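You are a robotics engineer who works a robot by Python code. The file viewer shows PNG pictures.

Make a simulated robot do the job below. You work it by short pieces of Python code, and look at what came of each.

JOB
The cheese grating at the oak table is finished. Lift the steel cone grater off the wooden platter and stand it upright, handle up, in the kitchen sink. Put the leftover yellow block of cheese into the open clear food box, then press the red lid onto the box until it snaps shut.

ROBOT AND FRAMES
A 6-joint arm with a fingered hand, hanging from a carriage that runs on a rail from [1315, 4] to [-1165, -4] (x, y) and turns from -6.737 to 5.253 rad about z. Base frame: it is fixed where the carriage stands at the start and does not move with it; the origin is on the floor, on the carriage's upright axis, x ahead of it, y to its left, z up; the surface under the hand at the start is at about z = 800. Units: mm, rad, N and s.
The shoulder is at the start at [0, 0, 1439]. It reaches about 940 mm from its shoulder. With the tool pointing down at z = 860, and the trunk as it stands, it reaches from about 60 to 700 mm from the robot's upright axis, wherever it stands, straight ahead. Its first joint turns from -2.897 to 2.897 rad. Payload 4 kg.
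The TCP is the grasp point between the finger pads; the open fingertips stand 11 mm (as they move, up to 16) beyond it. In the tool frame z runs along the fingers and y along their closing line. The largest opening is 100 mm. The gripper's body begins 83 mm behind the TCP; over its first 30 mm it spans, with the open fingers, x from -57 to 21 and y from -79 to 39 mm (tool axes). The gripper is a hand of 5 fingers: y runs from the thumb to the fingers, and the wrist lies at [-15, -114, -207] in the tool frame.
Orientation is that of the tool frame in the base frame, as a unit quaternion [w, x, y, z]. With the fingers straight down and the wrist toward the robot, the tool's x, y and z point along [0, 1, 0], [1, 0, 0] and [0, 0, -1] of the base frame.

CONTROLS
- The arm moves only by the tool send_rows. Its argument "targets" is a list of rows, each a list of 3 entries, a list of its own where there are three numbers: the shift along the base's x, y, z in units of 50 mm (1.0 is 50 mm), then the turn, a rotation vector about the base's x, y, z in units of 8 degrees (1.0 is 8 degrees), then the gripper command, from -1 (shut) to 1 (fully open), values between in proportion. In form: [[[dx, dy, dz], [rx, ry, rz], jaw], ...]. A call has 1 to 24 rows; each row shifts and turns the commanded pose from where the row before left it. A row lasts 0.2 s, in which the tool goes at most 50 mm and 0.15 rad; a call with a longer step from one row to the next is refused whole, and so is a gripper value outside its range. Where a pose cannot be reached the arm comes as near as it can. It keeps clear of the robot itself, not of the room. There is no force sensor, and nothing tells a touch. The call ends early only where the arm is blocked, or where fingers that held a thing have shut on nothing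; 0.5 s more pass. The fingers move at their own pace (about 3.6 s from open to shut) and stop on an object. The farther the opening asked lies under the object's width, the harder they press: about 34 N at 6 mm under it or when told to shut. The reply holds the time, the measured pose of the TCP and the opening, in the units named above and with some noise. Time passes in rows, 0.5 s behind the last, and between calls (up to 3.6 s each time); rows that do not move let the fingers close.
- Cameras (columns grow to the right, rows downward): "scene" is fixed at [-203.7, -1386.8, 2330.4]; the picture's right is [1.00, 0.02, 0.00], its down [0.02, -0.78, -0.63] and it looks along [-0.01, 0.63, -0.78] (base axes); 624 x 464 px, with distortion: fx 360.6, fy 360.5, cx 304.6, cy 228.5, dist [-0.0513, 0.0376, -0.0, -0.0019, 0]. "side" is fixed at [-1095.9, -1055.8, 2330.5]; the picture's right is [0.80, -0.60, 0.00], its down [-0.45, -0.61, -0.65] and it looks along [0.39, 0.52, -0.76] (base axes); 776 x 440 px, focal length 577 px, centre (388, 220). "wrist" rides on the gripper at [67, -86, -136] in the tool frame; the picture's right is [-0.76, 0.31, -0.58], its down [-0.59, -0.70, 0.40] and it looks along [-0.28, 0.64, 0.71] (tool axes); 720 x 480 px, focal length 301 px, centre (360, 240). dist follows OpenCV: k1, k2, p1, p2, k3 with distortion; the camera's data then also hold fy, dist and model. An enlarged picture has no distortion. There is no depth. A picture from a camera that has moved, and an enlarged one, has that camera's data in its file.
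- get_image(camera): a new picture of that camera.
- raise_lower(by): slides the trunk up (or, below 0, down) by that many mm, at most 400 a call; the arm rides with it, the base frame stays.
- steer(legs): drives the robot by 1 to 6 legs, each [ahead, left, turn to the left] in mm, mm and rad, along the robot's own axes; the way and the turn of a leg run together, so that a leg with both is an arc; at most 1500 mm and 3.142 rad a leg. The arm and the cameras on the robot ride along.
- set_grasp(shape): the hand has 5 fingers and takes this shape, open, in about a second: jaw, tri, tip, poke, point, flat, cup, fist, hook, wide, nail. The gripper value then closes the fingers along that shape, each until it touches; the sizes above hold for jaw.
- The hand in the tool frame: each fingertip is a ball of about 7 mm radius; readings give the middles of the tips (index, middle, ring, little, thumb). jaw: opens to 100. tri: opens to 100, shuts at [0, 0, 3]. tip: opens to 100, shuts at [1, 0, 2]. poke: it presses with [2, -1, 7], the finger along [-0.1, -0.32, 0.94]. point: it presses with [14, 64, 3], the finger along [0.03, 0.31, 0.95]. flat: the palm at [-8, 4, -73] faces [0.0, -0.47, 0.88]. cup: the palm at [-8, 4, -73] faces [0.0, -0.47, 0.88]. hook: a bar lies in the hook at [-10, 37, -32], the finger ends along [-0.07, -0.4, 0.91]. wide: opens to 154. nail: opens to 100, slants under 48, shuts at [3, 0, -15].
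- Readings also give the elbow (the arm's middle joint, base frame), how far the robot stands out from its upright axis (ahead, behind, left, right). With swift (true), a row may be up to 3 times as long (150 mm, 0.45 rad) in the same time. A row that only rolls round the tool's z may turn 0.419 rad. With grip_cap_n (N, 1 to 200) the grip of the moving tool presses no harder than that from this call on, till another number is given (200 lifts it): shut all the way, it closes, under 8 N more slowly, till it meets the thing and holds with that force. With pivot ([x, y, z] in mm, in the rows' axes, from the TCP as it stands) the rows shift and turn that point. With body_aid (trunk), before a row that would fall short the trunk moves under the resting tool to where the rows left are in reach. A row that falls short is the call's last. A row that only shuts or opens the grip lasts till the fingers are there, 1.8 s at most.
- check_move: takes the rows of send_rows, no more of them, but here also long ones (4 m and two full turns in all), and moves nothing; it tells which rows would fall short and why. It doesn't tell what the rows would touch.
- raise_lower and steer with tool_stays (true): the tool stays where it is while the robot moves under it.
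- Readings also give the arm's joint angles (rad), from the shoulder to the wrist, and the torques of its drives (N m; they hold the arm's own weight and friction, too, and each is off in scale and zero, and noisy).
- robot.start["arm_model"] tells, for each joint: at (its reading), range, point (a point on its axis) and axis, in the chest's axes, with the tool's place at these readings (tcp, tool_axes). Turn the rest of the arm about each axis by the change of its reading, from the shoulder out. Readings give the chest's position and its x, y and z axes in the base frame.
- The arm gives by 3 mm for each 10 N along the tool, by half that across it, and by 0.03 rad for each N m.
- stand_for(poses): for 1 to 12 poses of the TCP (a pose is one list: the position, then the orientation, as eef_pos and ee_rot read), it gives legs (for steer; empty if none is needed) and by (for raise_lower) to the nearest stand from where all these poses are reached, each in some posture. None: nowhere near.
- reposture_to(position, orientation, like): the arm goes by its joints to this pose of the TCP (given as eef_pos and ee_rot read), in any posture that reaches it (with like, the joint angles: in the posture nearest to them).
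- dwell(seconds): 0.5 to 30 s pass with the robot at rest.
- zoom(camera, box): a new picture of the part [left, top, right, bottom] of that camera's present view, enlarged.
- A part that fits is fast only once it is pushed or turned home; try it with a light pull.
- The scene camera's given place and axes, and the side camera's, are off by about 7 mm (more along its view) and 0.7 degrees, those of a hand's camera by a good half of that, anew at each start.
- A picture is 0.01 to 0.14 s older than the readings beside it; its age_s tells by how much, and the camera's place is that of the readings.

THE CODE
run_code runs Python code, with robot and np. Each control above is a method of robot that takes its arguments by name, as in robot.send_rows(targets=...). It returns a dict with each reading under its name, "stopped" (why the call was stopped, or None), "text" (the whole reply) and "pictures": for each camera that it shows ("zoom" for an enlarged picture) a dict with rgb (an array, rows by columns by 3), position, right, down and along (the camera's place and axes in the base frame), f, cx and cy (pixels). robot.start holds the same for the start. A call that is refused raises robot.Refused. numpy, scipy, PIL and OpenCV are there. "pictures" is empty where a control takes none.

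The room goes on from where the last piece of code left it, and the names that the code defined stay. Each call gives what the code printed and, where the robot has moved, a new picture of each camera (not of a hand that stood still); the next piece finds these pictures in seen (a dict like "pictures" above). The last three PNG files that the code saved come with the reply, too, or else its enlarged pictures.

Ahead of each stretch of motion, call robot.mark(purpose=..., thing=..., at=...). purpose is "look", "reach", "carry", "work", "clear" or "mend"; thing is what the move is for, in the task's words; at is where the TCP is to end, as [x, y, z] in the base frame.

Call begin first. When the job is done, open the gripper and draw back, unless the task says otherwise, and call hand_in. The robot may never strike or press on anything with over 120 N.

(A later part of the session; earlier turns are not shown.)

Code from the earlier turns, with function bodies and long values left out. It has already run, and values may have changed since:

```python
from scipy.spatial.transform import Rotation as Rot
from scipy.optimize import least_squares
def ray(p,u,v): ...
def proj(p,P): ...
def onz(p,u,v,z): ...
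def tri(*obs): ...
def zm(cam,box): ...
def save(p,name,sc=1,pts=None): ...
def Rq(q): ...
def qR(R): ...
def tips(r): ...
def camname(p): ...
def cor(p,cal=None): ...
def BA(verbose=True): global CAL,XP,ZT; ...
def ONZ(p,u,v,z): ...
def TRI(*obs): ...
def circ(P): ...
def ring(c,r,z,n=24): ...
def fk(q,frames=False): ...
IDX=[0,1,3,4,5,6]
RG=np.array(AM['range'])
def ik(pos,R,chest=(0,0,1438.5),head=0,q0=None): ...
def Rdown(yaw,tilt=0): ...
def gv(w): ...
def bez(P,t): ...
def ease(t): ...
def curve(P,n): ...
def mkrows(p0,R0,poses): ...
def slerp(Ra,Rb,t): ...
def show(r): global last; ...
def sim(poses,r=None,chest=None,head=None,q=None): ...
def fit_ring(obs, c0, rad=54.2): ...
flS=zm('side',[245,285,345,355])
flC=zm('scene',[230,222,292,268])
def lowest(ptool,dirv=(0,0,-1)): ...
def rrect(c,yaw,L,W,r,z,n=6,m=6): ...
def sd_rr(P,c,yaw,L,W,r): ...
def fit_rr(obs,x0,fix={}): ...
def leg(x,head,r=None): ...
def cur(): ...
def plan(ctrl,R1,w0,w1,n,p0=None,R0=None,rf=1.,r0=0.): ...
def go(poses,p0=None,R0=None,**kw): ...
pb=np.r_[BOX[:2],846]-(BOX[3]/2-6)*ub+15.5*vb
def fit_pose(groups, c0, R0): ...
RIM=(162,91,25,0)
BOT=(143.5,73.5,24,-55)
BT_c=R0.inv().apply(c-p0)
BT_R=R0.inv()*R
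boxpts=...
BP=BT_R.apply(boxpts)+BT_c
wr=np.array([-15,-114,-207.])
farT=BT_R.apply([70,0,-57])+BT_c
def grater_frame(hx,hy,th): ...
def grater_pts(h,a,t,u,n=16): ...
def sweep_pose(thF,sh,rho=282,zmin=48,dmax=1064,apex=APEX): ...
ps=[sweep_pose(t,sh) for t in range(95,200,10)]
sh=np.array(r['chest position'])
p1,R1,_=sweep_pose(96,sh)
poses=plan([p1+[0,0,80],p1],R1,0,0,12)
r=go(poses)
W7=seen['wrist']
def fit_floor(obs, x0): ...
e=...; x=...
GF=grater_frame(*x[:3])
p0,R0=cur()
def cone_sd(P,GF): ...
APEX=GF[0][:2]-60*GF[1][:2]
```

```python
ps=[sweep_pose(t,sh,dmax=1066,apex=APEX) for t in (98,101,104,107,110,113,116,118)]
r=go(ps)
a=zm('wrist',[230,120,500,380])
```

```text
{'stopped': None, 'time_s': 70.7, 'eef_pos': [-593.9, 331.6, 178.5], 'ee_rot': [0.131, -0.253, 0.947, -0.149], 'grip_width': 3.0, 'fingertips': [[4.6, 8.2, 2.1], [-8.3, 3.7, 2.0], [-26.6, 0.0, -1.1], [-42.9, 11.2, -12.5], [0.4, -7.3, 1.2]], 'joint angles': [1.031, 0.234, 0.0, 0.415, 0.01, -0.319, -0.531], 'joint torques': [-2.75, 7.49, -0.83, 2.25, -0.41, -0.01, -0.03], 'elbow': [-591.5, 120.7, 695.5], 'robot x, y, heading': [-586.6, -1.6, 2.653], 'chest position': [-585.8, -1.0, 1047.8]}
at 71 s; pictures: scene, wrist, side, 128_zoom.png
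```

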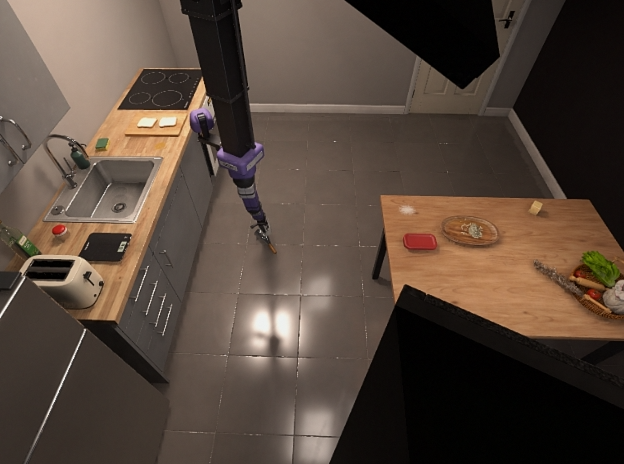

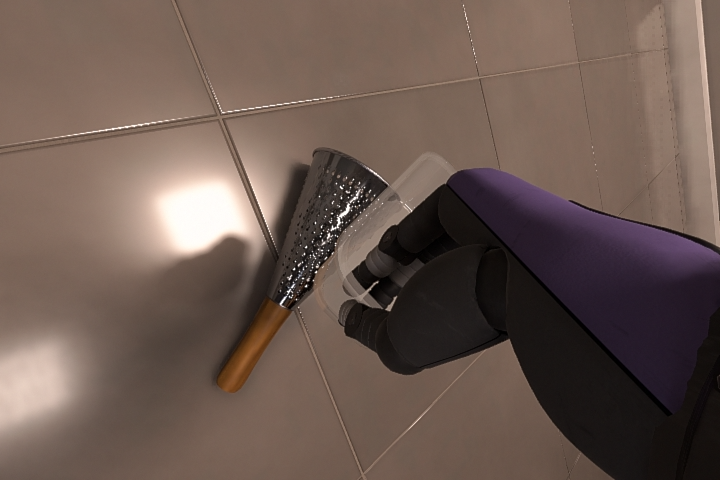

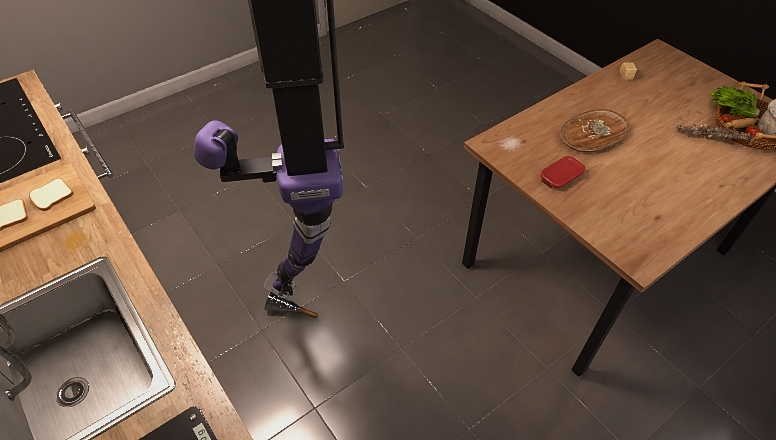

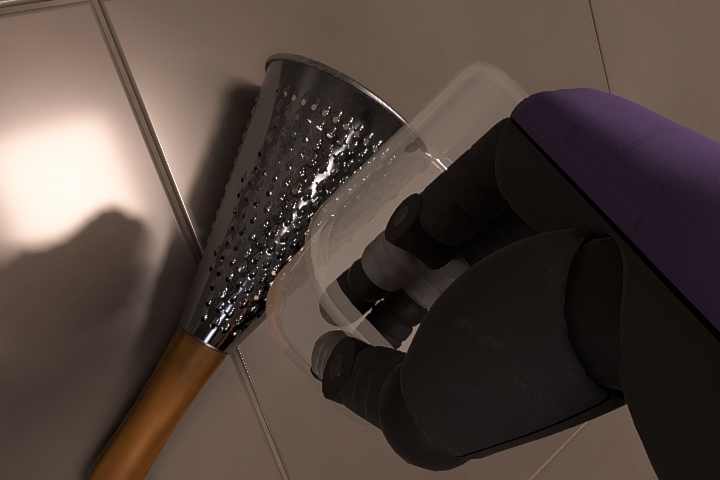

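```python
W8=seen['wrist'];b8W=a
x,e=fit_floor([(W8,'end',229,383),(W8,'collar',281,305),(W8,'rim',313,153),(W8,'rim',322,148),(W8,'rim',350,157),(W8,'rim',380,177)],[-508,246,2.2]);print(x,np.degrees(x[2]),e)
GF=grater_frame(*x[:3]);p0,R0=cur()
c,R,e=fit_pose([(b8W,[(267,305),(276,345),(305,382),(350,422),(280,272),(340,190)],BOT),(b8W,[(310,240),(318,295),(340,325),(520,85),(485,62),(455,85),(400,133)],RIM)],R0.apply(BT_c)+p0,R0*BT_R)
print(e,R0.inv().apply(c-p0),np.degrees((R0.inv()*R*BT_R.inv()).as_rotvec()), 'TCP in box',R.inv().apply(p0-c),BT_R.inv().apply(-BT_c))
P=R.apply(boxpts)+c;d=cone_sd(P,GF);print(d.min(),P[d.argmin()])
save(cor(W8),'a.png',2,np.r_[grater_pts(*GF),P[-114:-38]])
```

```text
[-515.505  257.848    2.216    2.253] 126.99513441957993 1.0
2.7 [-28.28   67.692 -15.882] [-8.543 -1.042  3.911] TCP in box [-73.042  11.882 -12.568] [-75.177  10.523 -11.684]
-2.0281092467694606 [-633.961  444.019   98.417]
at 71 s; pictures: a.png
```

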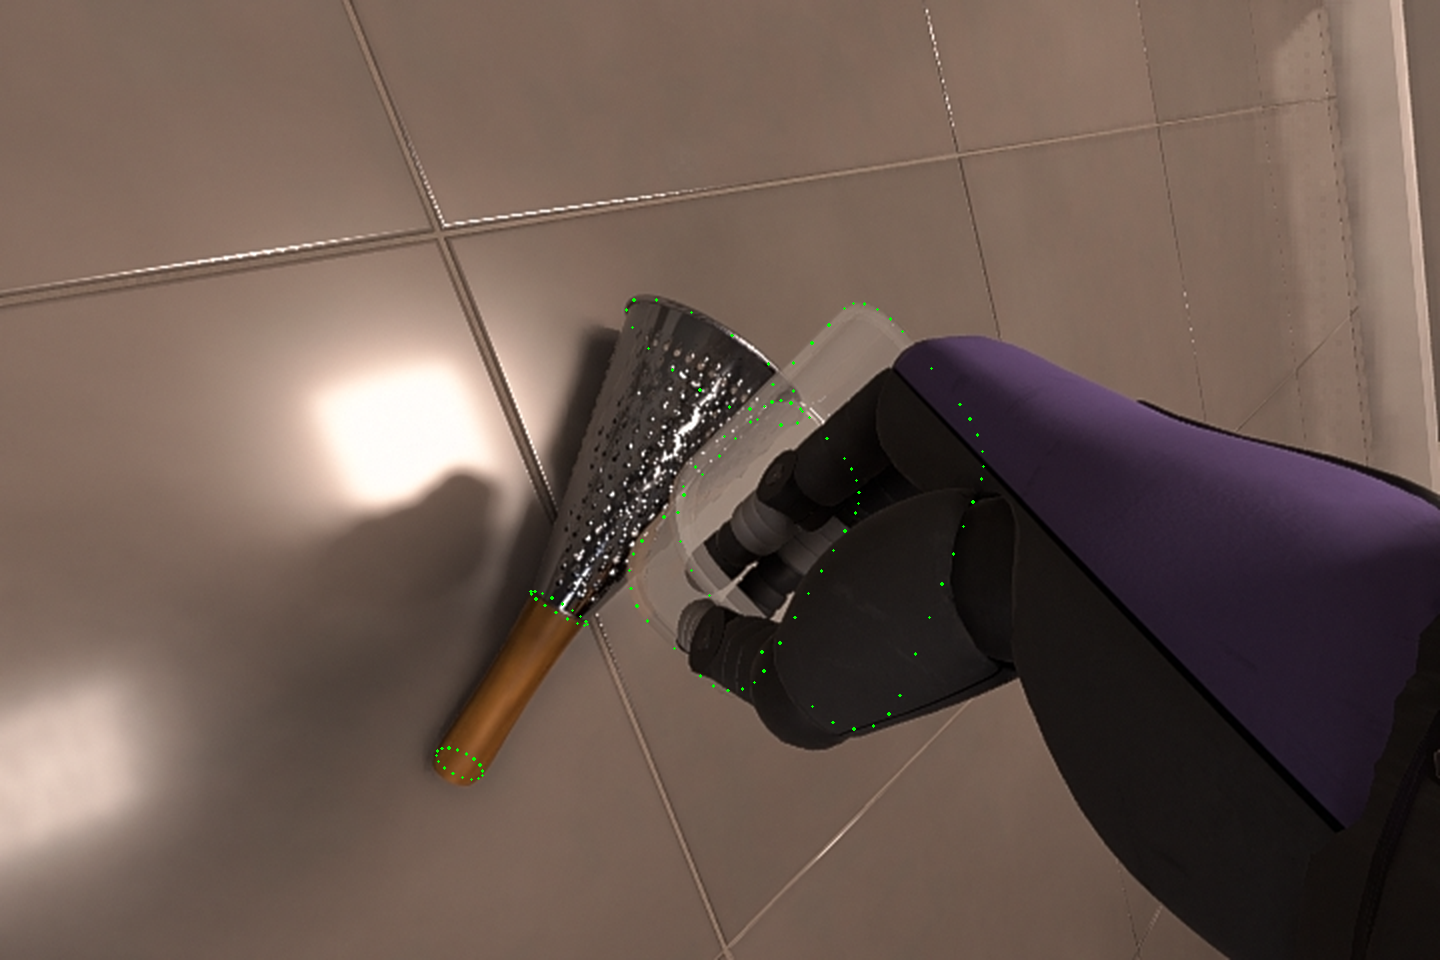

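```python
def stroke_pose(thF,z,apex,rho):
    th=np.radians(thF);F=np.r_[apex+rho*np.array([np.cos(th),np.sin(th)]),z]
    e=(F-sh)/np.linalg.norm(F-sh);t=np.array([-np.sin(th),np.cos(th),0])
    a=(farT-wr)/np.linalg.norm(farT-wr);b=BT_R.apply([0,1,0])
    R=Rot.align_vectors([e,t],[a,b],weights=[1,1])[0]
    return F-R.apply(farT),R,-1
def GFat(apex,thc):
    th=np.radians(thc);return grater_frame(*(apex+59*np.array([np.cos(th),np.sin(th)])),th)
APEX=GF[0][:2]-60*GF[1][:2];print(APEX)
F0=R0.apply(farT)+p0;thF0=np.degrees(np.arctan2(*(F0[:2]-APEX)[::-1]));rho0=np.linalg.norm(F0[:2]-APEX);print(F0,thF0,rho0)
from scipy.optimize import brentq
ps=[]
for dth,pen in ((5,15),(12,12),(20,11),(28,10),(36,4),(43,-14),(46,-25)):
    g=GFat(APEX,127+min(dth,32)/2+max(0,dth-32))
    def f(z):
        p,R,_=stroke_pose(thF0+dth,z,APEX,rho0-dth*.2);return cone_sd(R.apply(BP)+p,g).min()+pen
    z=brentq(f,70,160);ps.append(stroke_pose(thF0+dth,z,APEX,rho0-dth*.2));print(dth,round(z,1))
sim(ps)
r=go(ps)
r=robot.dwell(seconds=3);last=r
a=zm('wrist',[230,120,500,380]);b=zm('side',[200,240,400,400])
```

```text
[-479.971  210.684]
[-607.046  448.49    81.523] 118.11845702247197 269.6283649099509
5 84.9
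12 88.7
20 86.4
28 83.8
36 87.2
43 106.2
46 118.1
[-591.  330.  189.] [ 1.16  0.24  0.    0.48 -0.16 -0.47 -0.69] 0.0 [-576.  122.  696.] [-573.  308.  424.]
[-607.  316.  195.] [ 1.11  0.15  0.    0.64 -0.16 -0.58 -0.74] 0.0 [-583.   92.  687.] [-590.  299.  431.]
[-622.  298.  196.] [ 1.04  0.1   0.    0.72 -0.15 -0.63 -0.81] 0.0 [-589.   74.  682.] [-610.  287.  432.]
[-635.  278.  196.] [ 0.97  0.06  0.    0.78 -0.14 -0.68 -0.88] 0.0 [-592.   57.  679.] [-628.  273.  433.]
[-644.  256.  203.] [ 0.89 -0.01  0.    0.89 -0.12 -0.75 -0.95] 0.0 [-592.   32.  676.] [-644.  255.  439.]
[-650.  236.  224.] [ 0.83 -0.11  0.    1.09 -0.12 -0.86 -1.01] 0.0 [-585.   -4.  675.] [-656.  236.  461.]
[-652.  227.  237.] [ 0.81 -0.15  0.    1.18 -0.11 -0.92 -1.04] 0.0 [-580.  -20.  675.] [-660.  228.  474.]
Traceback (most recent call last):
  File "code38", line 20, in <module>
    r=go(ps)
  File "code25", line 13, in go
    r=robot.send_rows(targets=mkrows(p0,R0,poses),**kw);show(r);return r
Refused: row 1 steps farther than a row can; nothing moved
at 71 s; pictures: scene, wrist, side
```

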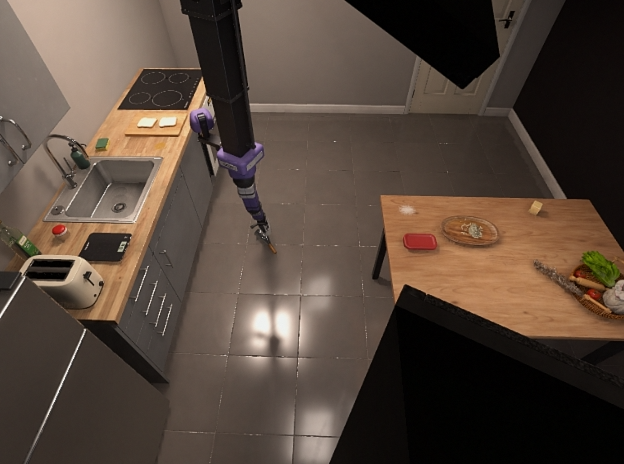

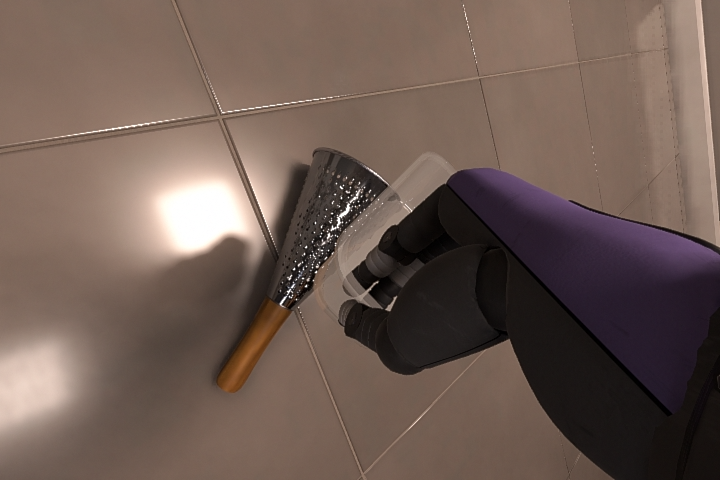

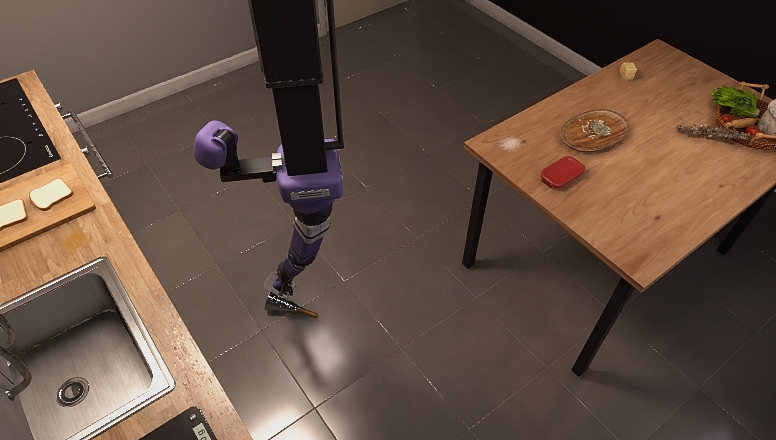

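```python
ps=[];Rp=R0
for dth,pen in ((5,15),(12,12),(20,11),(29,10),(38,3),(45,-14),(48,-25)):
    g=GFat(APEX,127+min(dth,32)/2+max(0,dth-32))
    def pose(z):
        p,R,_=stroke_pose(thF0+dth,z,APEX,rho0-dth*.1);F=p+R.apply(farT)
        R=slerp(Rp,R,0.14/max(1e-6,(R*Rp.inv()).magnitude()));return F-R.apply(farT),R,-1
    def f(z):
        p,R,_=pose(z);return cone_sd(R.apply(BP)+p,g).min()+pen
    z=brentq(f,70,160);ps.append(pose(z));Rp=ps[-1][1];print(dth,round(z,1))
sim(ps)
r=go(ps)
r=robot.dwell(seconds=3);last=r
a=zm('wrist',[230,120,500,380]);b=zm('side',[200,240,400,400])
```

```text
5 85.7
12 89.3
20 87.3
29 84.1
38 89.3
45 107.8
48 120.0
[-595.  328.  189.] [ 1.13  0.2   0.    0.53 -0.13 -0.47 -0.65] 0.0 [-580.  111.  692.] [-581.  302.  423.]
[-608.  316.  195.] [ 1.11  0.15  0.    0.65 -0.16 -0.58 -0.73] 0.0 [-584.   91.  686.] [-591.  299.  431.]
[-624.  298.  196.] [ 1.04  0.1   0.    0.72 -0.15 -0.63 -0.8 ] 0.0 [-589.   74.  682.] [-611.  287.  432.]
[-640.  275.  196.] [ 0.95  0.05  0.    0.79 -0.14 -0.67 -0.86] 0.0 [-593.   53.  679.] [-632.  269.  433.]
[-651.  248.  204.] [ 0.87 -0.04  0.    0.93 -0.12 -0.75 -0.91] 0.0 [-591.   22.  676.] [-650.  246.  441.]
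[-656.  229.  225.] [ 0.8  -0.13  0.    1.11 -0.12 -0.86 -0.99] 0.0 [-583.  -10.  675.] [-661.  229.  462.]
[-657.  222.  239.] [ 0.78 -0.17  0.    1.2  -0.11 -0.93 -1.04] 0.0 [-578.  -24.  676.] [-666.  223.  476.]
{'stopped': None, 'time_s': 73.0, 'eef_pos': [-660.0, 224.5, 239.7], 'ee_rot': [0.2, -0.626, 0.731, -0.185], 'grip_width': 1.2, 'fingertips': [[5.2, 6.6, 2.1], [-10.0, 4.7, 2.1], [-27.8, 1.9, -0.9], [-42.8, 13.7, -12.7], [-0.7, -7.4, 2.2]], 'joint angles': [0.764, -0.157, 0.0, 1.196, -0.103, -0.937, -1.03], 'joint torques': [-1.86, 2.5, -0.69, 4.68, -0.37, -0.02, -0.02], 'elbow': [-577.8, -18.1, 676.3], 'robot x, y, heading': [-586.6, -1.7, 2.653], 'chest position': [-586.2, -1.2, 1047.8]}
at 77 s; pictures: scene, wrist, side, 134_zoom.png, 135_zoom.png
```

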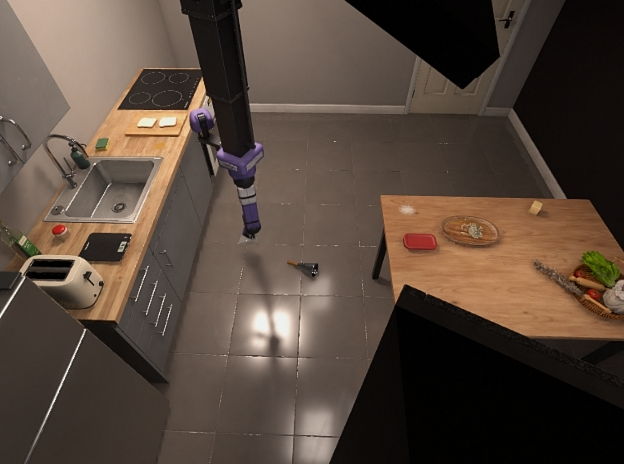

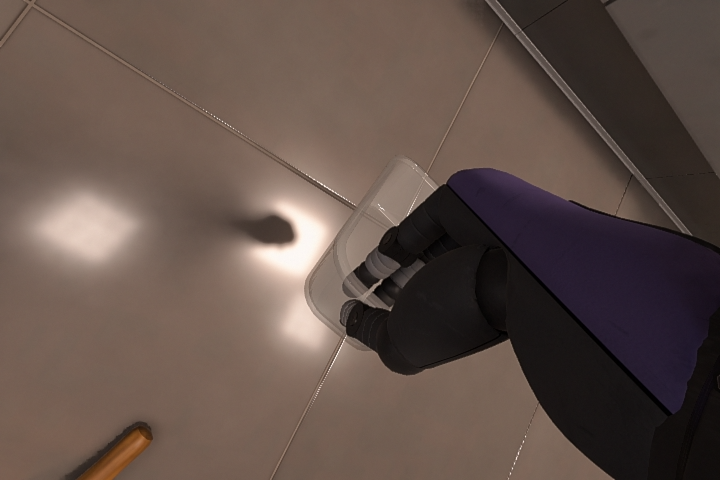

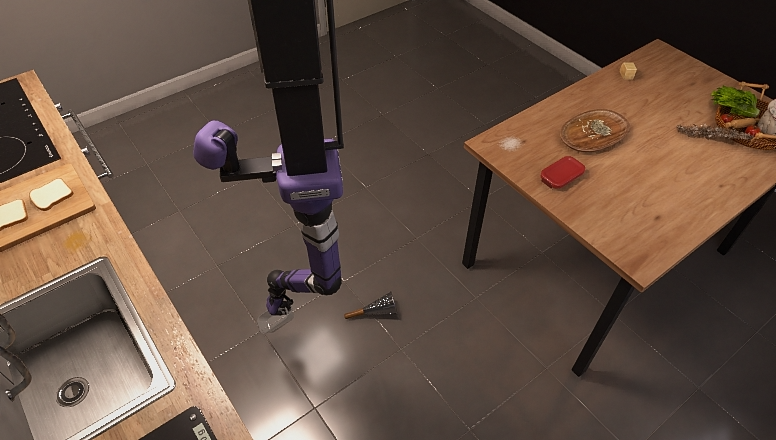

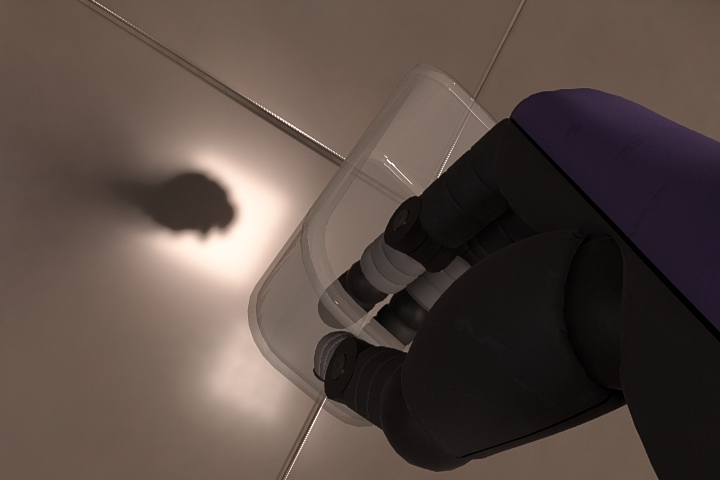

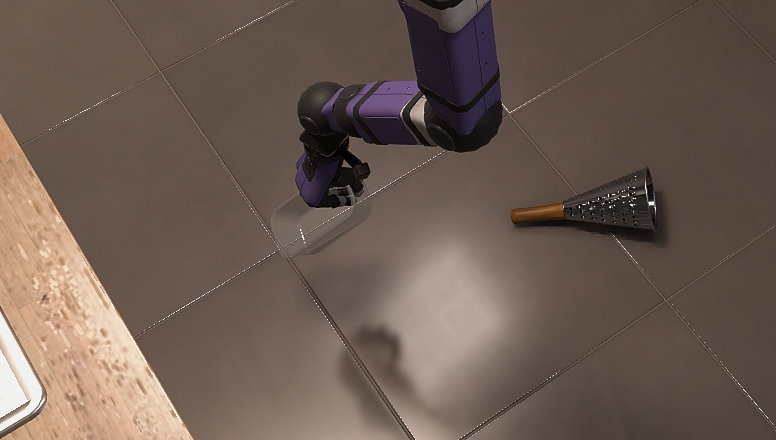

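```python
b2=zm('side',[200,200,480,420]);b3=zm('scene',[215,195,355,305])
```

```text
at 81 s; pictures: 137_zoom.png, 138_zoom.png
```

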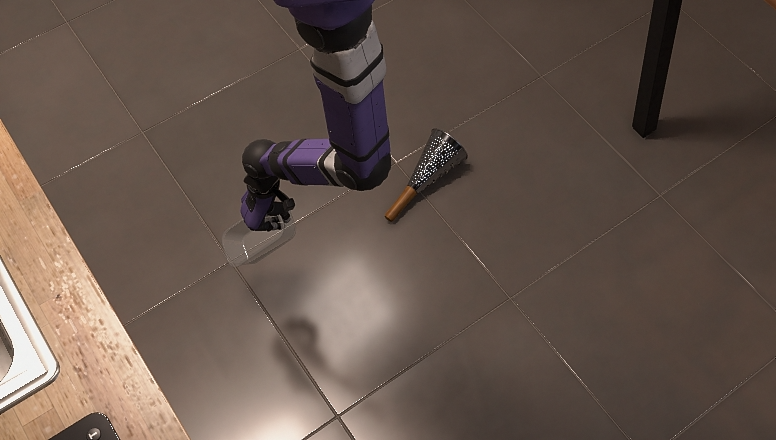

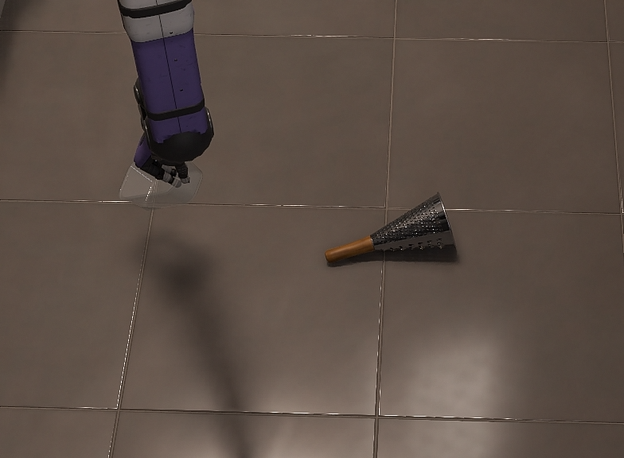

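```python
e_=TRI((b2,390,218),(b3,329,257))[0];c_=TRI((b2,414,188),(b3,373,243))[0];print(e_,c_,np.degrees(np.arctan2(*(c_-e_)[1::-1])))
r=robot.dwell(seconds=2);last=r
b4=zm('side',[200,200,480,420]);b5=zm('scene',[215,195,355,305])
```

```text
[-407.944  220.497   11.668] [-324.947  239.908   36.171] 13.163494466300353
at 83 s; pictures: scene, wrist, side, 140_zoom.png, 141_zoom.png
```

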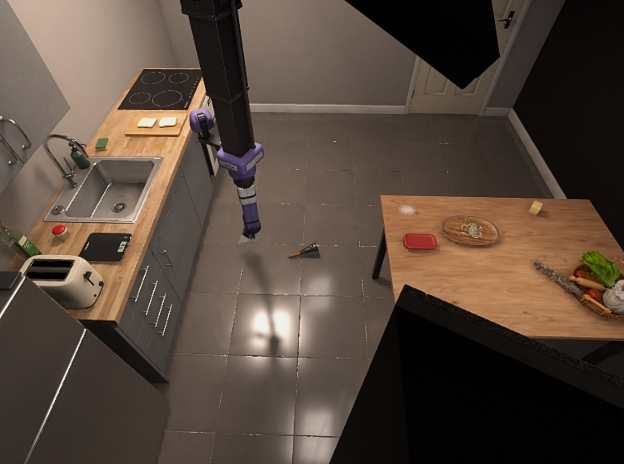

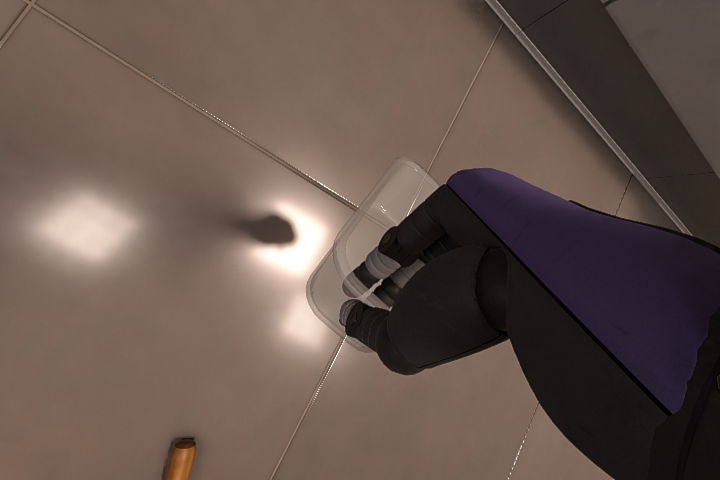

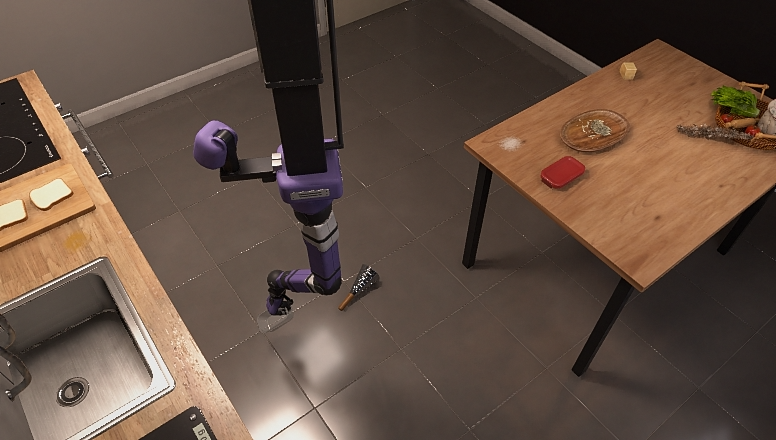

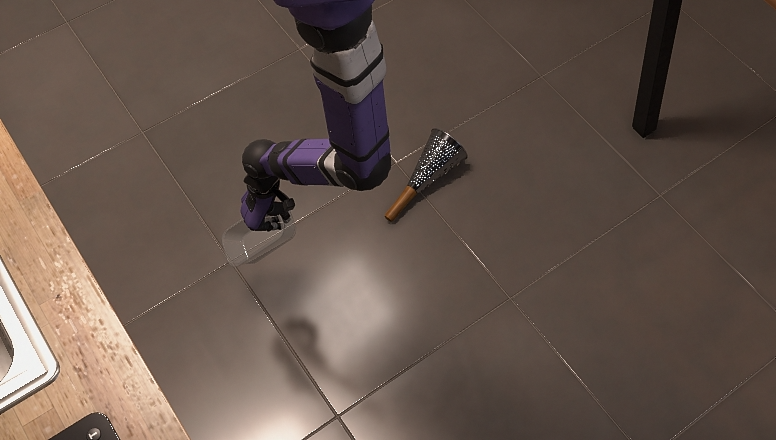

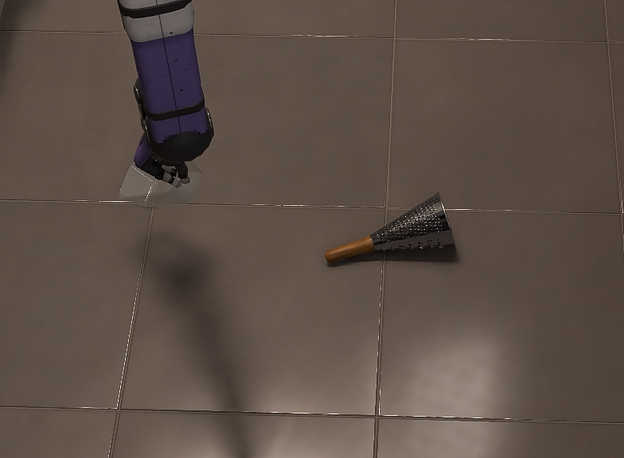

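```python
APEX=np.array([-468,205.])
robot.mark(purpose='mend',thing='steel cone grater (roll it into reach with the box)',at=sweep_pose(41,np.array([-390,-1,1048.]),rho=275,apex=APEX)[0].round().tolist())
r=robot.steer(legs=[leg(-390,1.95)]);show(r)
sh=np.array(r['chest position'])
p1,R1,_=sweep_pose(41,sh,rho=275,apex=APEX)
poses=plan([p1+[0,0,65],p1+[0,0,40],p1],R1,0,0,20,rf=.8)
sim(poses)
g=GFat(APEX,15);print([round(cone_sd(R.apply(BP)+p,g).min()) for p,R,_ in poses])
rows=mkrows(*cur(),poses);print(max(np.linalg.norm(x[1]) for x in rows))
```

```text
{'stopped': None, 'time_s': 85.7, 'eef_pos': [-299.1, 218.1, 239.4], 'ee_rot': [0.123, -0.335, 0.902, -0.243], 'grip_width': 0.3, 'fingertips': [[5.7, 6.5, 1.8], [-12.1, 3.4, 1.7], [-27.5, 0.9, -2.3], [-42.2, 17.6, -11.4], [-0.4, -6.6, 2.1]], 'joint angles': [0.763, -0.157, 0.0, 1.194, -0.103, -0.939, -1.033], 'joint torques': [-2.7, 2.74, -0.62, 4.83, -0.24, 0.1, -0.05], 'elbow': [-397.0, -20.2, 675.1], 'robot x, y, heading': [-392.5, -1.1, 1.95], 'chest position': [-389.1, -1.5, 1047.2]}
[-300.  221.  239.] [ 0.77 -0.15  0.    1.19 -0.11 -0.94 -0.99] 0.0 [-396.  -18.  675.] [-304.  229.  476.]
[-302.  225.  239.] [ 0.77 -0.14  0.    1.18 -0.12 -0.93 -0.93] 0.0 [-395.  -15.  674.] [-303.  231.  476.]
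[-304.  230.  239.] [ 0.78 -0.13  0.    1.17 -0.14 -0.92 -0.85] 0.0 [-394.  -12.  674.] [-301.  234.  476.]
[-306.  236.  239.] [ 0.78 -0.12  0.    1.16 -0.15 -0.91 -0.77] 0.0 [-392.   -8.  674.] [-300.  238.  476.]
[-308.  243.  239.] [ 0.79 -0.11  0.    1.15 -0.16 -0.9  -0.67] 0.0 [-390.   -5.  674.] [-298.  241.  475.]
[-311.  250.  238.] [ 0.79 -0.1   0.    1.13 -0.17 -0.88 -0.57] 0.0 [-389.   -1.  674.] [-297.  244.  475.]
[-314.  258.  238.] [ 0.79 -0.09  0.    1.11 -0.18 -0.86 -0.46] 0.0 [-387.    3.  674.] [-296.  248.  473.]
[-317.  266.  236.] [ 0.79 -0.07  0.    1.09 -0.18 -0.83 -0.35] 0.0 [-385.    7.  674.] [-295.  250.  472.]
[-320.  275.  235.] [ 0.78 -0.06  0.    1.07 -0.18 -0.8  -0.23] 0.0 [-383.   12.  674.] [-295.  253.  469.]
[-324.  283.  232.] [ 0.78 -0.05  0.    1.05 -0.18 -0.77 -0.11] 0.0 [-382.   16.  675.] [-296.  255.  465.]
[-327.  291.  228.] [ 0.77 -0.04  0.    1.01 -0.17 -0.73  0.  ] 0.0 [-380.   20.  675.] [-297.  256.  461.]
[-329.  298.  223.] [ 0.76 -0.02  0.    0.97 -0.15 -0.68  0.11] 0.0 [-378.   26.  675.] [-299.  257.  455.]
[-331.  304.  217.] [ 0.75 -0.01  0.    0.92 -0.14 -0.63  0.22] 0.0 [-376.   32.  676.] [-301.  256.  447.]
[-333.  307.  209.] [ 0.74  0.01  0.    0.86 -0.12 -0.58  0.32] 0.0 [-374.   38.  677.] [-303.  254.  438.]
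[-333.  309.  202.] [ 0.73  0.03  0.    0.8  -0.11 -0.52  0.4 ] 0.0 [-372.   45.  677.] [-305.  251.  429.]
[-334.  310.  194.] [ 0.73  0.06  0.    0.73 -0.1  -0.48  0.39] 0.0 [-368.   55.  679.] [-305.  252.  422.]
[-334.  310.  188.] [ 0.73  0.09  0.    0.66 -0.1  -0.44  0.39] 0.0 [-365.   66.  681.] [-305.  252.  416.]
[-334.  311.  183.] [ 0.73  0.12  0.    0.59 -0.1  -0.4   0.39] 0.0 [-361.   76.  683.] [-305.  252.  410.]
[-334.  311.  178.] [ 0.73  0.15  0.    0.52 -0.1  -0.36  0.38] 0.0 [-357.   86.  686.] [-305.  252.  406.]
[-334.  311.  175.] [ 0.73  0.18  0.    0.46 -0.1  -0.33  0.38] 0.0 [-354.   95.  689.] [-305.  252.  403.]
[79, 80, 81, 81, 82, 82, 82, 81, 80, 78, 75, 70, 64, 55, 48, 45, 43, 41, 40, 38]
0.8402960028181071
at 86 s; pictures: scene, wrist, side
```

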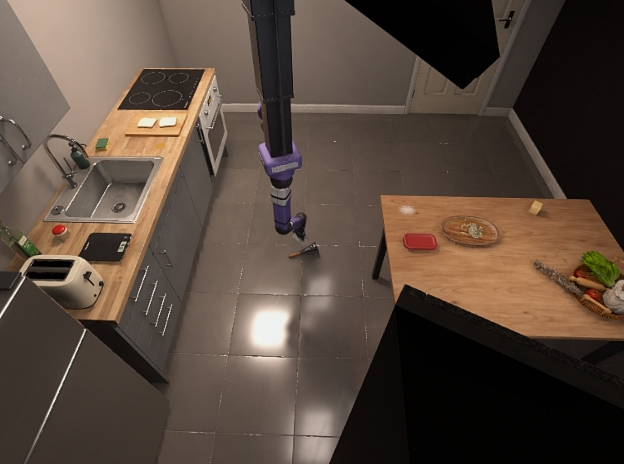

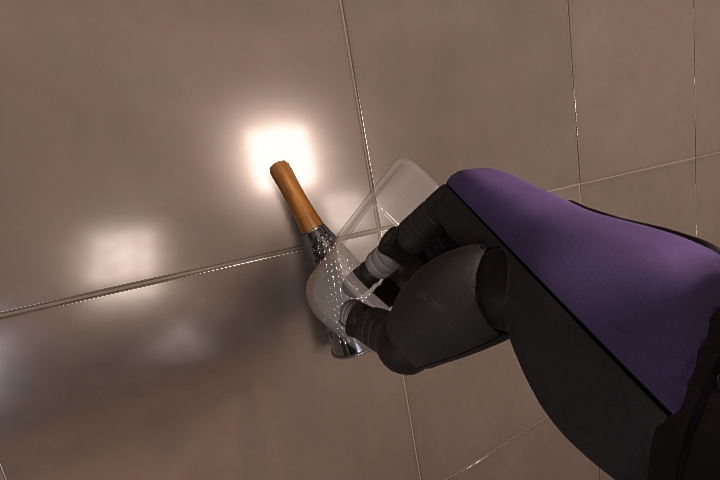

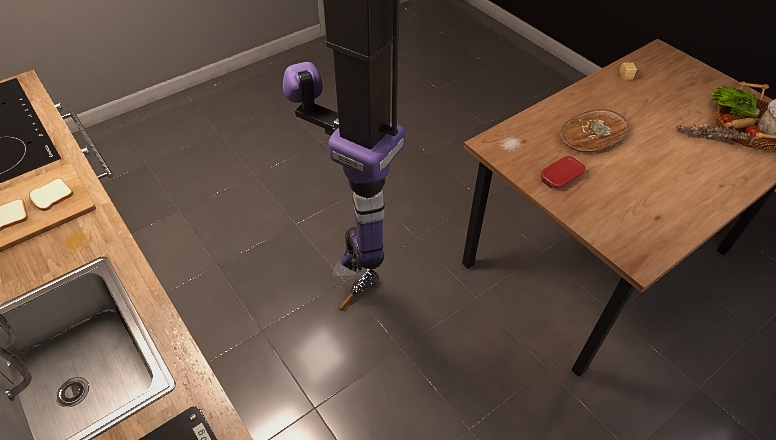

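```python
W9=seen['wrist']
x,e=fit_floor([(W9,'end',279,168),(W9,'collar',311,228),(W9,'rim',330,349),(W9,'rim',338,358),(W9,'rim',360,354),(b4,'end',390,218),(b5,'end',329,257)],[-410,220,.26]);print(x,np.degrees(x[2]),e)
GF=grater_frame(*x[:3]);APEX=GF[0][:2]-60*GF[1][:2];print(APEX)
p1,R1,_=sweep_pose(np.degrees(x[2])+25,sh,rho=272,apex=APEX,dmax=1066)
poses=plan([p1+[0,0,65],p1+[0,0,40],p1],R1,0,0,17,rf=.8)
r=go(poses)
t0=np.degrees(x[2])+25
ps=[sweep_pose(t,sh,rho=272,apex=APEX,dmax=1066,zmin=34) for t in np.linspace(t0-2,t0-24,12)]
print([round((R.apply(BP)+p)[:,2].min()) for p,R,g in ps],[round(cone_sd(R.apply(BP)+p,GF).min()) for p,R,_ in ps])
r=go(ps);r=robot.dwell(seconds=1.5);last=r
b4=zm('side',[280,220,480,380]);b5=zm('scene',[255,205,365,290])
```

```text
[-412.088  222.861    0.276   -1.416] 15.804936264103201 1.4
[-468.908  206.778]
{'stopped': None, 'time_s': 90.3, 'eef_pos': [-334.6, 311.3, 173.4], 'ee_rot': [-0.15, 0.298, 0.931, -0.15], 'grip_width': 0.3, 'fingertips': [[6.3, 8.0, 1.9], [-12.1, 3.4, 1.7], [-27.5, 0.9, -2.3], [-42.2, 17.6, -11.4], [-0.4, -6.6, 2.1]], 'joint angles': [0.724, 0.222, 0.0, 0.361, -0.103, -0.276, 0.377], 'joint torques': [-1.49, 8.57, -0.53, 3.15, -0.26, 0.42, -0.07], 'elbow': [-350.9, 109.5, 693.5], 'robot x, y, heading': [-392.2, -1.1, 1.95], 'chest position': [-389.0, -1.6, 1047.2]}
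[57, 55, 53, 51, 49, 47, 45, 43, 40, 38, 36, 34] [24, 14, 5, -5, -14, -23, -33, -42, -48, -51, -49, -48]
{'stopped': None, 'time_s': 93.9, 'eef_pos': [-296.5, 246.7, 155.9], 'ee_rot': [-0.212, 0.481, 0.838, -0.146], 'grip_width': 0.3, 'fingertips': [[6.3, 8.0, 1.9], [-12.1, 3.4, 1.7], [-27.5, 0.9, -2.3], [-42.2, 17.6, -11.4], [-0.4, -6.6, 2.1]], 'joint angles': [0.97, 0.141, 0.0, 0.382, -0.11, -0.269, 0.56], 'joint torques': [-1.77, 6.08, -0.16, 2.16, -0.46, 0.25, 0.01], 'elbow': [-339.3, 73.5, 684.3], 'robot x, y, heading': [-392.3, -1.1, 1.95], 'chest position': [-388.9, -1.6, 1047.2]}
at 96 s; pictures: scene, wrist, side, 148_zoom.png, 149_zoom.png
```

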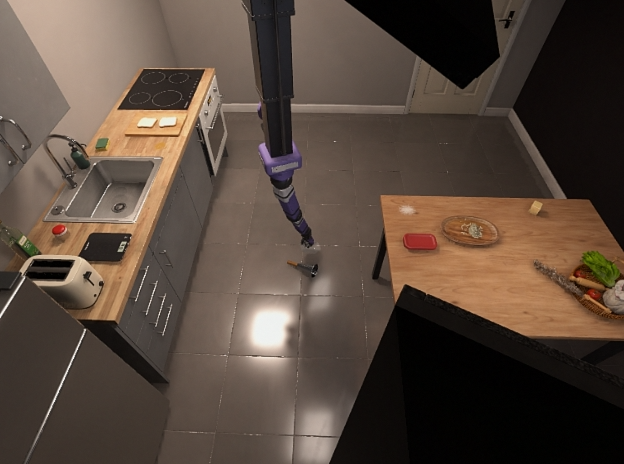

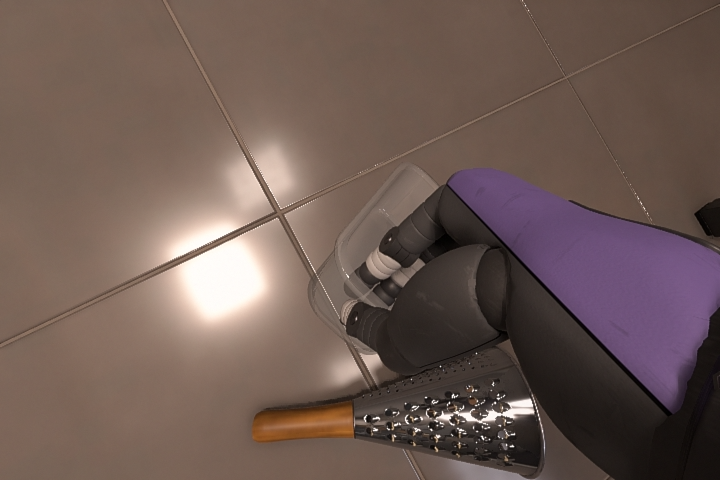

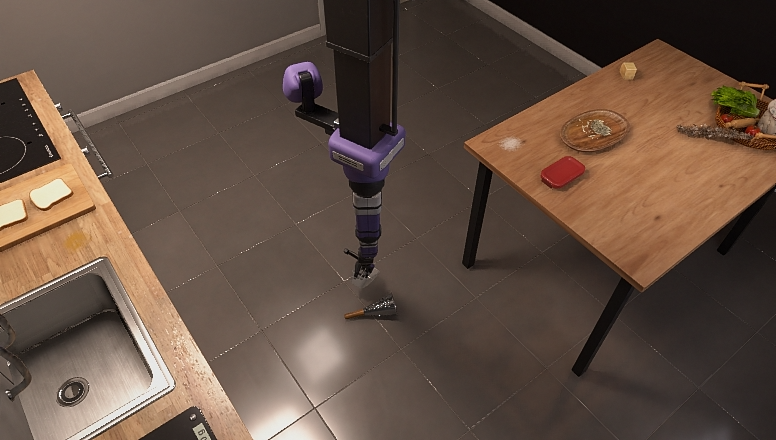

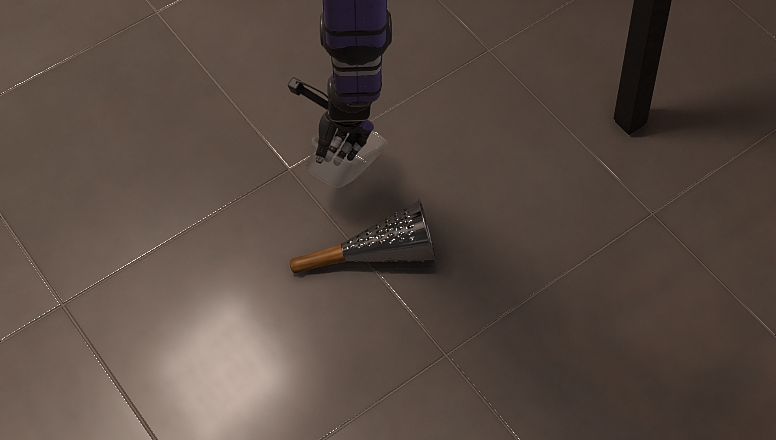

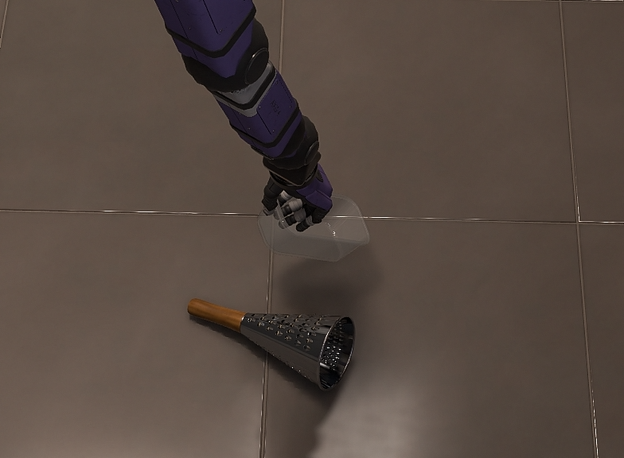

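```python
W10=robot.get_image(camera='wrist')['pictures']['wrist'];save(W10,'a.png')
b4=zm('side',[280,220,480,380]);save(b4,'b.png');c2=zm('wrist',[230,120,500,380]);save(c2,'c.png')
```

```text
at 96 s; pictures: a.png, b.png, c.png
```

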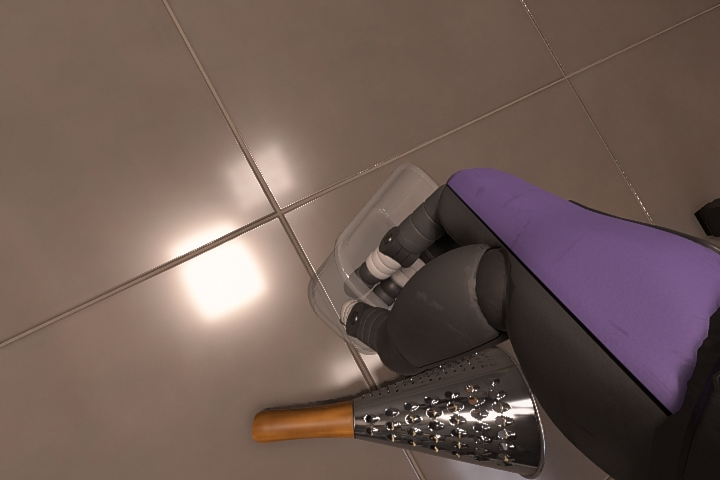

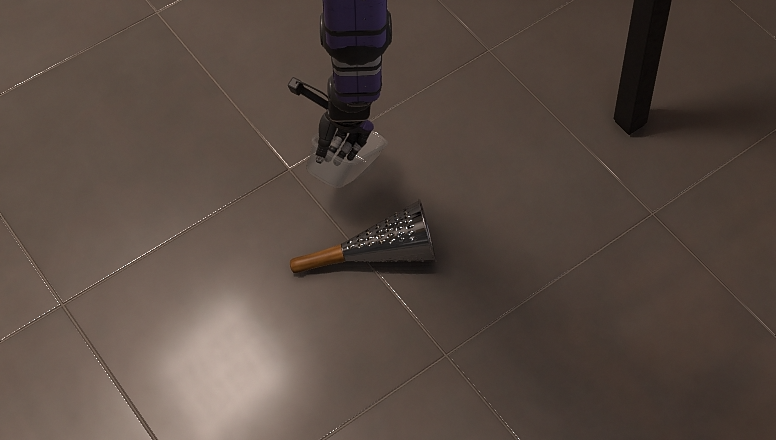

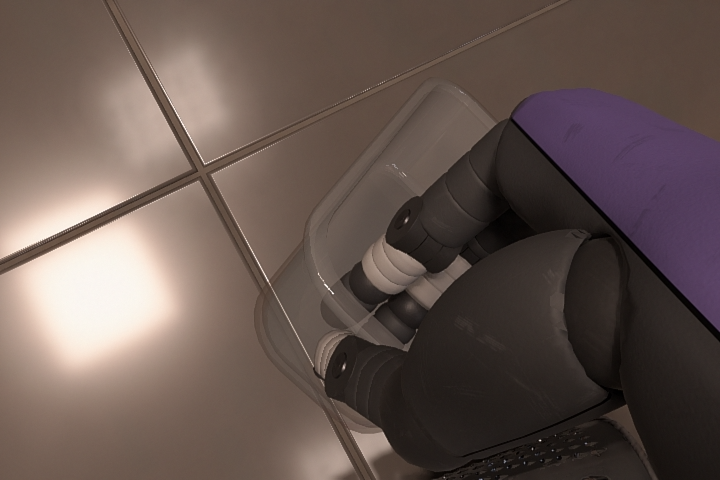

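```python
x,e=fit_floor([(W10,'end',259,426),(W10,'collar',354,419),(W10,'rim',530,479),(W10,'rim',545,455),(W10,'rim',540,410),(W10,'rim',520,365),(W10,'rim',498,348),(b4,'end',294,265),(b5,'end',192,306),(b5,'collar',243,322),(b4,'collar',343,253)],[-412,180,-.44]);print(x,np.degrees(x[2]),e)
GX=x;GF=grater_frame(*x[:3]);APEX=GF[0][:2]-60*GF[1][:2];print(APEX,GF[0]+235*GF[1]+53*GF[3])
def lowest_tip(GF,al,cx,q0):
    h,a,t,u=GF;th=np.arctan2(a[1],a[0]);R=Rdown(np.degrees(th),-al)
    P=h+208*a+46*u
    def f(x):
        q=np.zeros(7);q[IDX]=x;p,Rm=fk(q);H=Rot.from_euler('z',th)
        tip=H.apply(p+Rm@[-8,57,3])+[cx,-1,1047.5]
        return np.r_[tip[:2]-P[:2],300*(H*Rot.from_matrix(Rm)*R.inv()).as_rotvec(),(x[2]-.40)*100],tip
    s=least_squares(lambda x:f(x)[0],q0,bounds=(RG[IDX,0],RG[IDX,1]));return f(s.x)[1][2].round(1),s.x.round(2),np.abs(s.fun).max().round(1)
for cx in (-30,-70,-110,-150,-190,-230):
    print(cx,lowest_tip(GF,48,cx,[0.3,-.2,.4,0,-.5,0]),lowest_tip(GF,48,cx,[-1.5,-.1,.4,0,-.5,1.5]))
g=GFat(APEX,-38)
for cx in (-150,-190,-230): print(cx,lowest_tip(g,48,cx,[0.,-.2,.4,0,-.5,0]))
```

```text
[-411.873  177.936   -0.446    0.019] -25.57462313323296 1.6
[-465.14   203.428] [-211.712   82.144  104.772]
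-30 (np.float64(104.4), array([-0.06, -0.45,  0.4 , -0.01, -0.14,  0.06]), np.float64(0.0)) (np.float64(104.5), array([-2.86,  0.06,  0.4 , -0.15, -0.28,  2.91]), np.float64(20.8))
-70 (np.float64(95.6), array([ 0.05, -0.4 ,  0.4 ,  0.01, -0.19, -0.05]), np.float64(0.0)) (np.float64(95.8), array([-2.86,  0.02,  0.4 , -0.1 , -0.23,  2.89]), np.float64(11.0))
-110 (np.float64(89.2), array([ 0.25, -0.35,  0.4 ,  0.05, -0.23, -0.25]), np.float64(0.0)) (np.float64(89.3), array([-2.86, -0.02,  0.4 , -0.06, -0.19,  2.88]), np.float64(1.2))
-150 (np.float64(85.5), array([ 0.6 , -0.31,  0.4 ,  0.11, -0.25, -0.62]), np.float64(0.0)) (np.float64(85.5), array([-2.54, -0.06,  0.4 , -0.11, -0.18,  2.57]), np.float64(0.0))
-190 (np.float64(84.5), array([ 1.18, -0.29,  0.4 ,  0.18, -0.18, -1.21]), np.float64(0.0)) (np.float64(84.5), array([-1.96, -0.09,  0.4 , -0.18, -0.23,  2.01]), np.float64(0.0))
-230 (np.float64(85.2), array([ 1.72, -0.29,  0.4 ,  0.19, -0.08, -1.74]), np.float64(0.0)) (np.float64(85.3), array([-1.41, -0.08,  0.4 , -0.2 , -0.34,  1.47]), np.float64(0.0))
-150 (np.float64(85.6), array([-0.57, -0.31,  0.4 , -0.11, -0.25,  0.59]), np.float64(0.0))
-190 (np.float64(81.7), array([-0.47, -0.26,  0.4 , -0.09, -0.31,  0.49]), np.float64(0.0))
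-230 (np.float64(81.3), array([-1.45, -0.18,  0.4 , -0.2 , -0.24,  1.49]), np.float64(0.0))
at 96 s; pictures: none, as the robot has not moved
```

```python
robot.mark(purpose='mend',thing='clear food box (put it back)',at=pb.round().tolist())
p0,R0=cur();R1=Rdown(62,7)
p1=np.r_[sh[:2],545]+Rdown(62).apply([15,428,0])
poses=plan([p0+[10,20,200],p1],R1,0,0,16);sim(poses[3::4])
r=go(poses)
r=robot.raise_lower(by=400);show(r)
assert r['stopped'] is None
r=robot.steer(legs=[leg(335,1.95-np.radians(62+62))]);show(r)
r11=r
b11W=zm('wrist',[230,120,500,380]);b11S=zm('side',[610,110,720,205]);b11C=zm('scene',[445,240,525,300])
```

```text
[-289.  259.  236.] [ 0.91 -0.19  0.    1.17 -0.07 -0.63  0.52] 0.0 [-406.  -31.  676.] [-284.  187.  461.]
[-266.  294.  362.] [ 0.83 -0.33  0.    1.69  0.03 -0.85  0.33] 0.0 [-426.  -77.  684.] [-287.  203.  579.]
[-229.  346.  479.] [ 0.83 -0.29  0.    1.97  0.07 -1.02  0.1 ] 0.0 [-419.  -64.  681.] [-271.  231.  682.]
[-201.  383.  545.] [ 0.87 -0.19  0.    2.06  0.   -1.1  -0.  ] 0.0 [-405.  -32.  676.] [-253.  254.  736.]
{'stopped': None, 'time_s': 99.3, 'eef_pos': [-201.3, 383.9, 546.4], 'ee_rot': [0.014, 0.241, 0.969, 0.06], 'grip_width': 0.7, 'fingertips': [[5.2, 7.9, 2.1], [-9.8, 4.4, 1.9], [-27.7, -0.1, -2.3], [-42.2, 17.6, -11.4], [-0.4, -6.6, 2.1]], 'joint angles': [0.873, -0.195, 0.0, 2.068, -0.014, -1.105, 0.007], 'joint torques': [-1.33, 4.05, -0.19, 7.26, -0.19, 1.05, 0.07], 'elbow': [-406.2, -34.6, 677.1], 'robot x, y, heading': [-392.2, -1.1, 1.95], 'chest position': [-388.8, -1.4, 1047.2]}
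{'stopped': None, 'time_s': 104.8, 'eef_pos': [-201.1, 382.4, 944.5], 'ee_rot': [0.014, 0.241, 0.969, 0.06], 'grip_width': 0.8, 'fingertips': [[5.2, 7.9, 2.1], [-9.8, 4.4, 1.9], [-26.3, 2.2, -1.7], [-42.2, 17.6, -11.4], [-0.4, -6.6, 2.1]], 'joint angles': [0.874, -0.197, 0.0, 2.066, -0.017, -1.103, 0.009], 'joint torques': [-1.87, 4.91, -0.44, 7.42, -0.22, 0.84, 0.06], 'elbow': [-407.9, -32.3, 1076.4], 'robot x, y, heading': [-392.2, -1.1, 1.95], 'chest position': [-389.8, -1.4, 1446.6]}
{'stopped': None, 'time_s': 110.6, 'eef_pos': [528.0, -374.4, 945.9], 'ee_rot': [0.059, 0.971, 0.23, 0.015], 'grip_width': 0.8, 'fingertips': [[5.2, 7.9, 2.1], [-9.8, 4.4, 1.9], [-26.3, 2.2, -1.7], [-42.2, 17.6, -11.4], [-0.4, -6.6, 2.1]], 'joint angles': [0.873, -0.197, 0.0, 2.07, -0.016, -1.105, 0.009], 'joint torques': [-2.3, 4.89, -0.2, 6.84, -0.06, 1.04, -0.07], 'elbow': [311.0, 33.0, 1075.9], 'robot x, y, heading': [327.4, 1.2, -0.239], 'chest position': [324.5, -0.1, 1447.2]}
at 111 s; pictures: scene, wrist, side, 157_zoom.png, 158_zoom.png, 159_zoom.png
```

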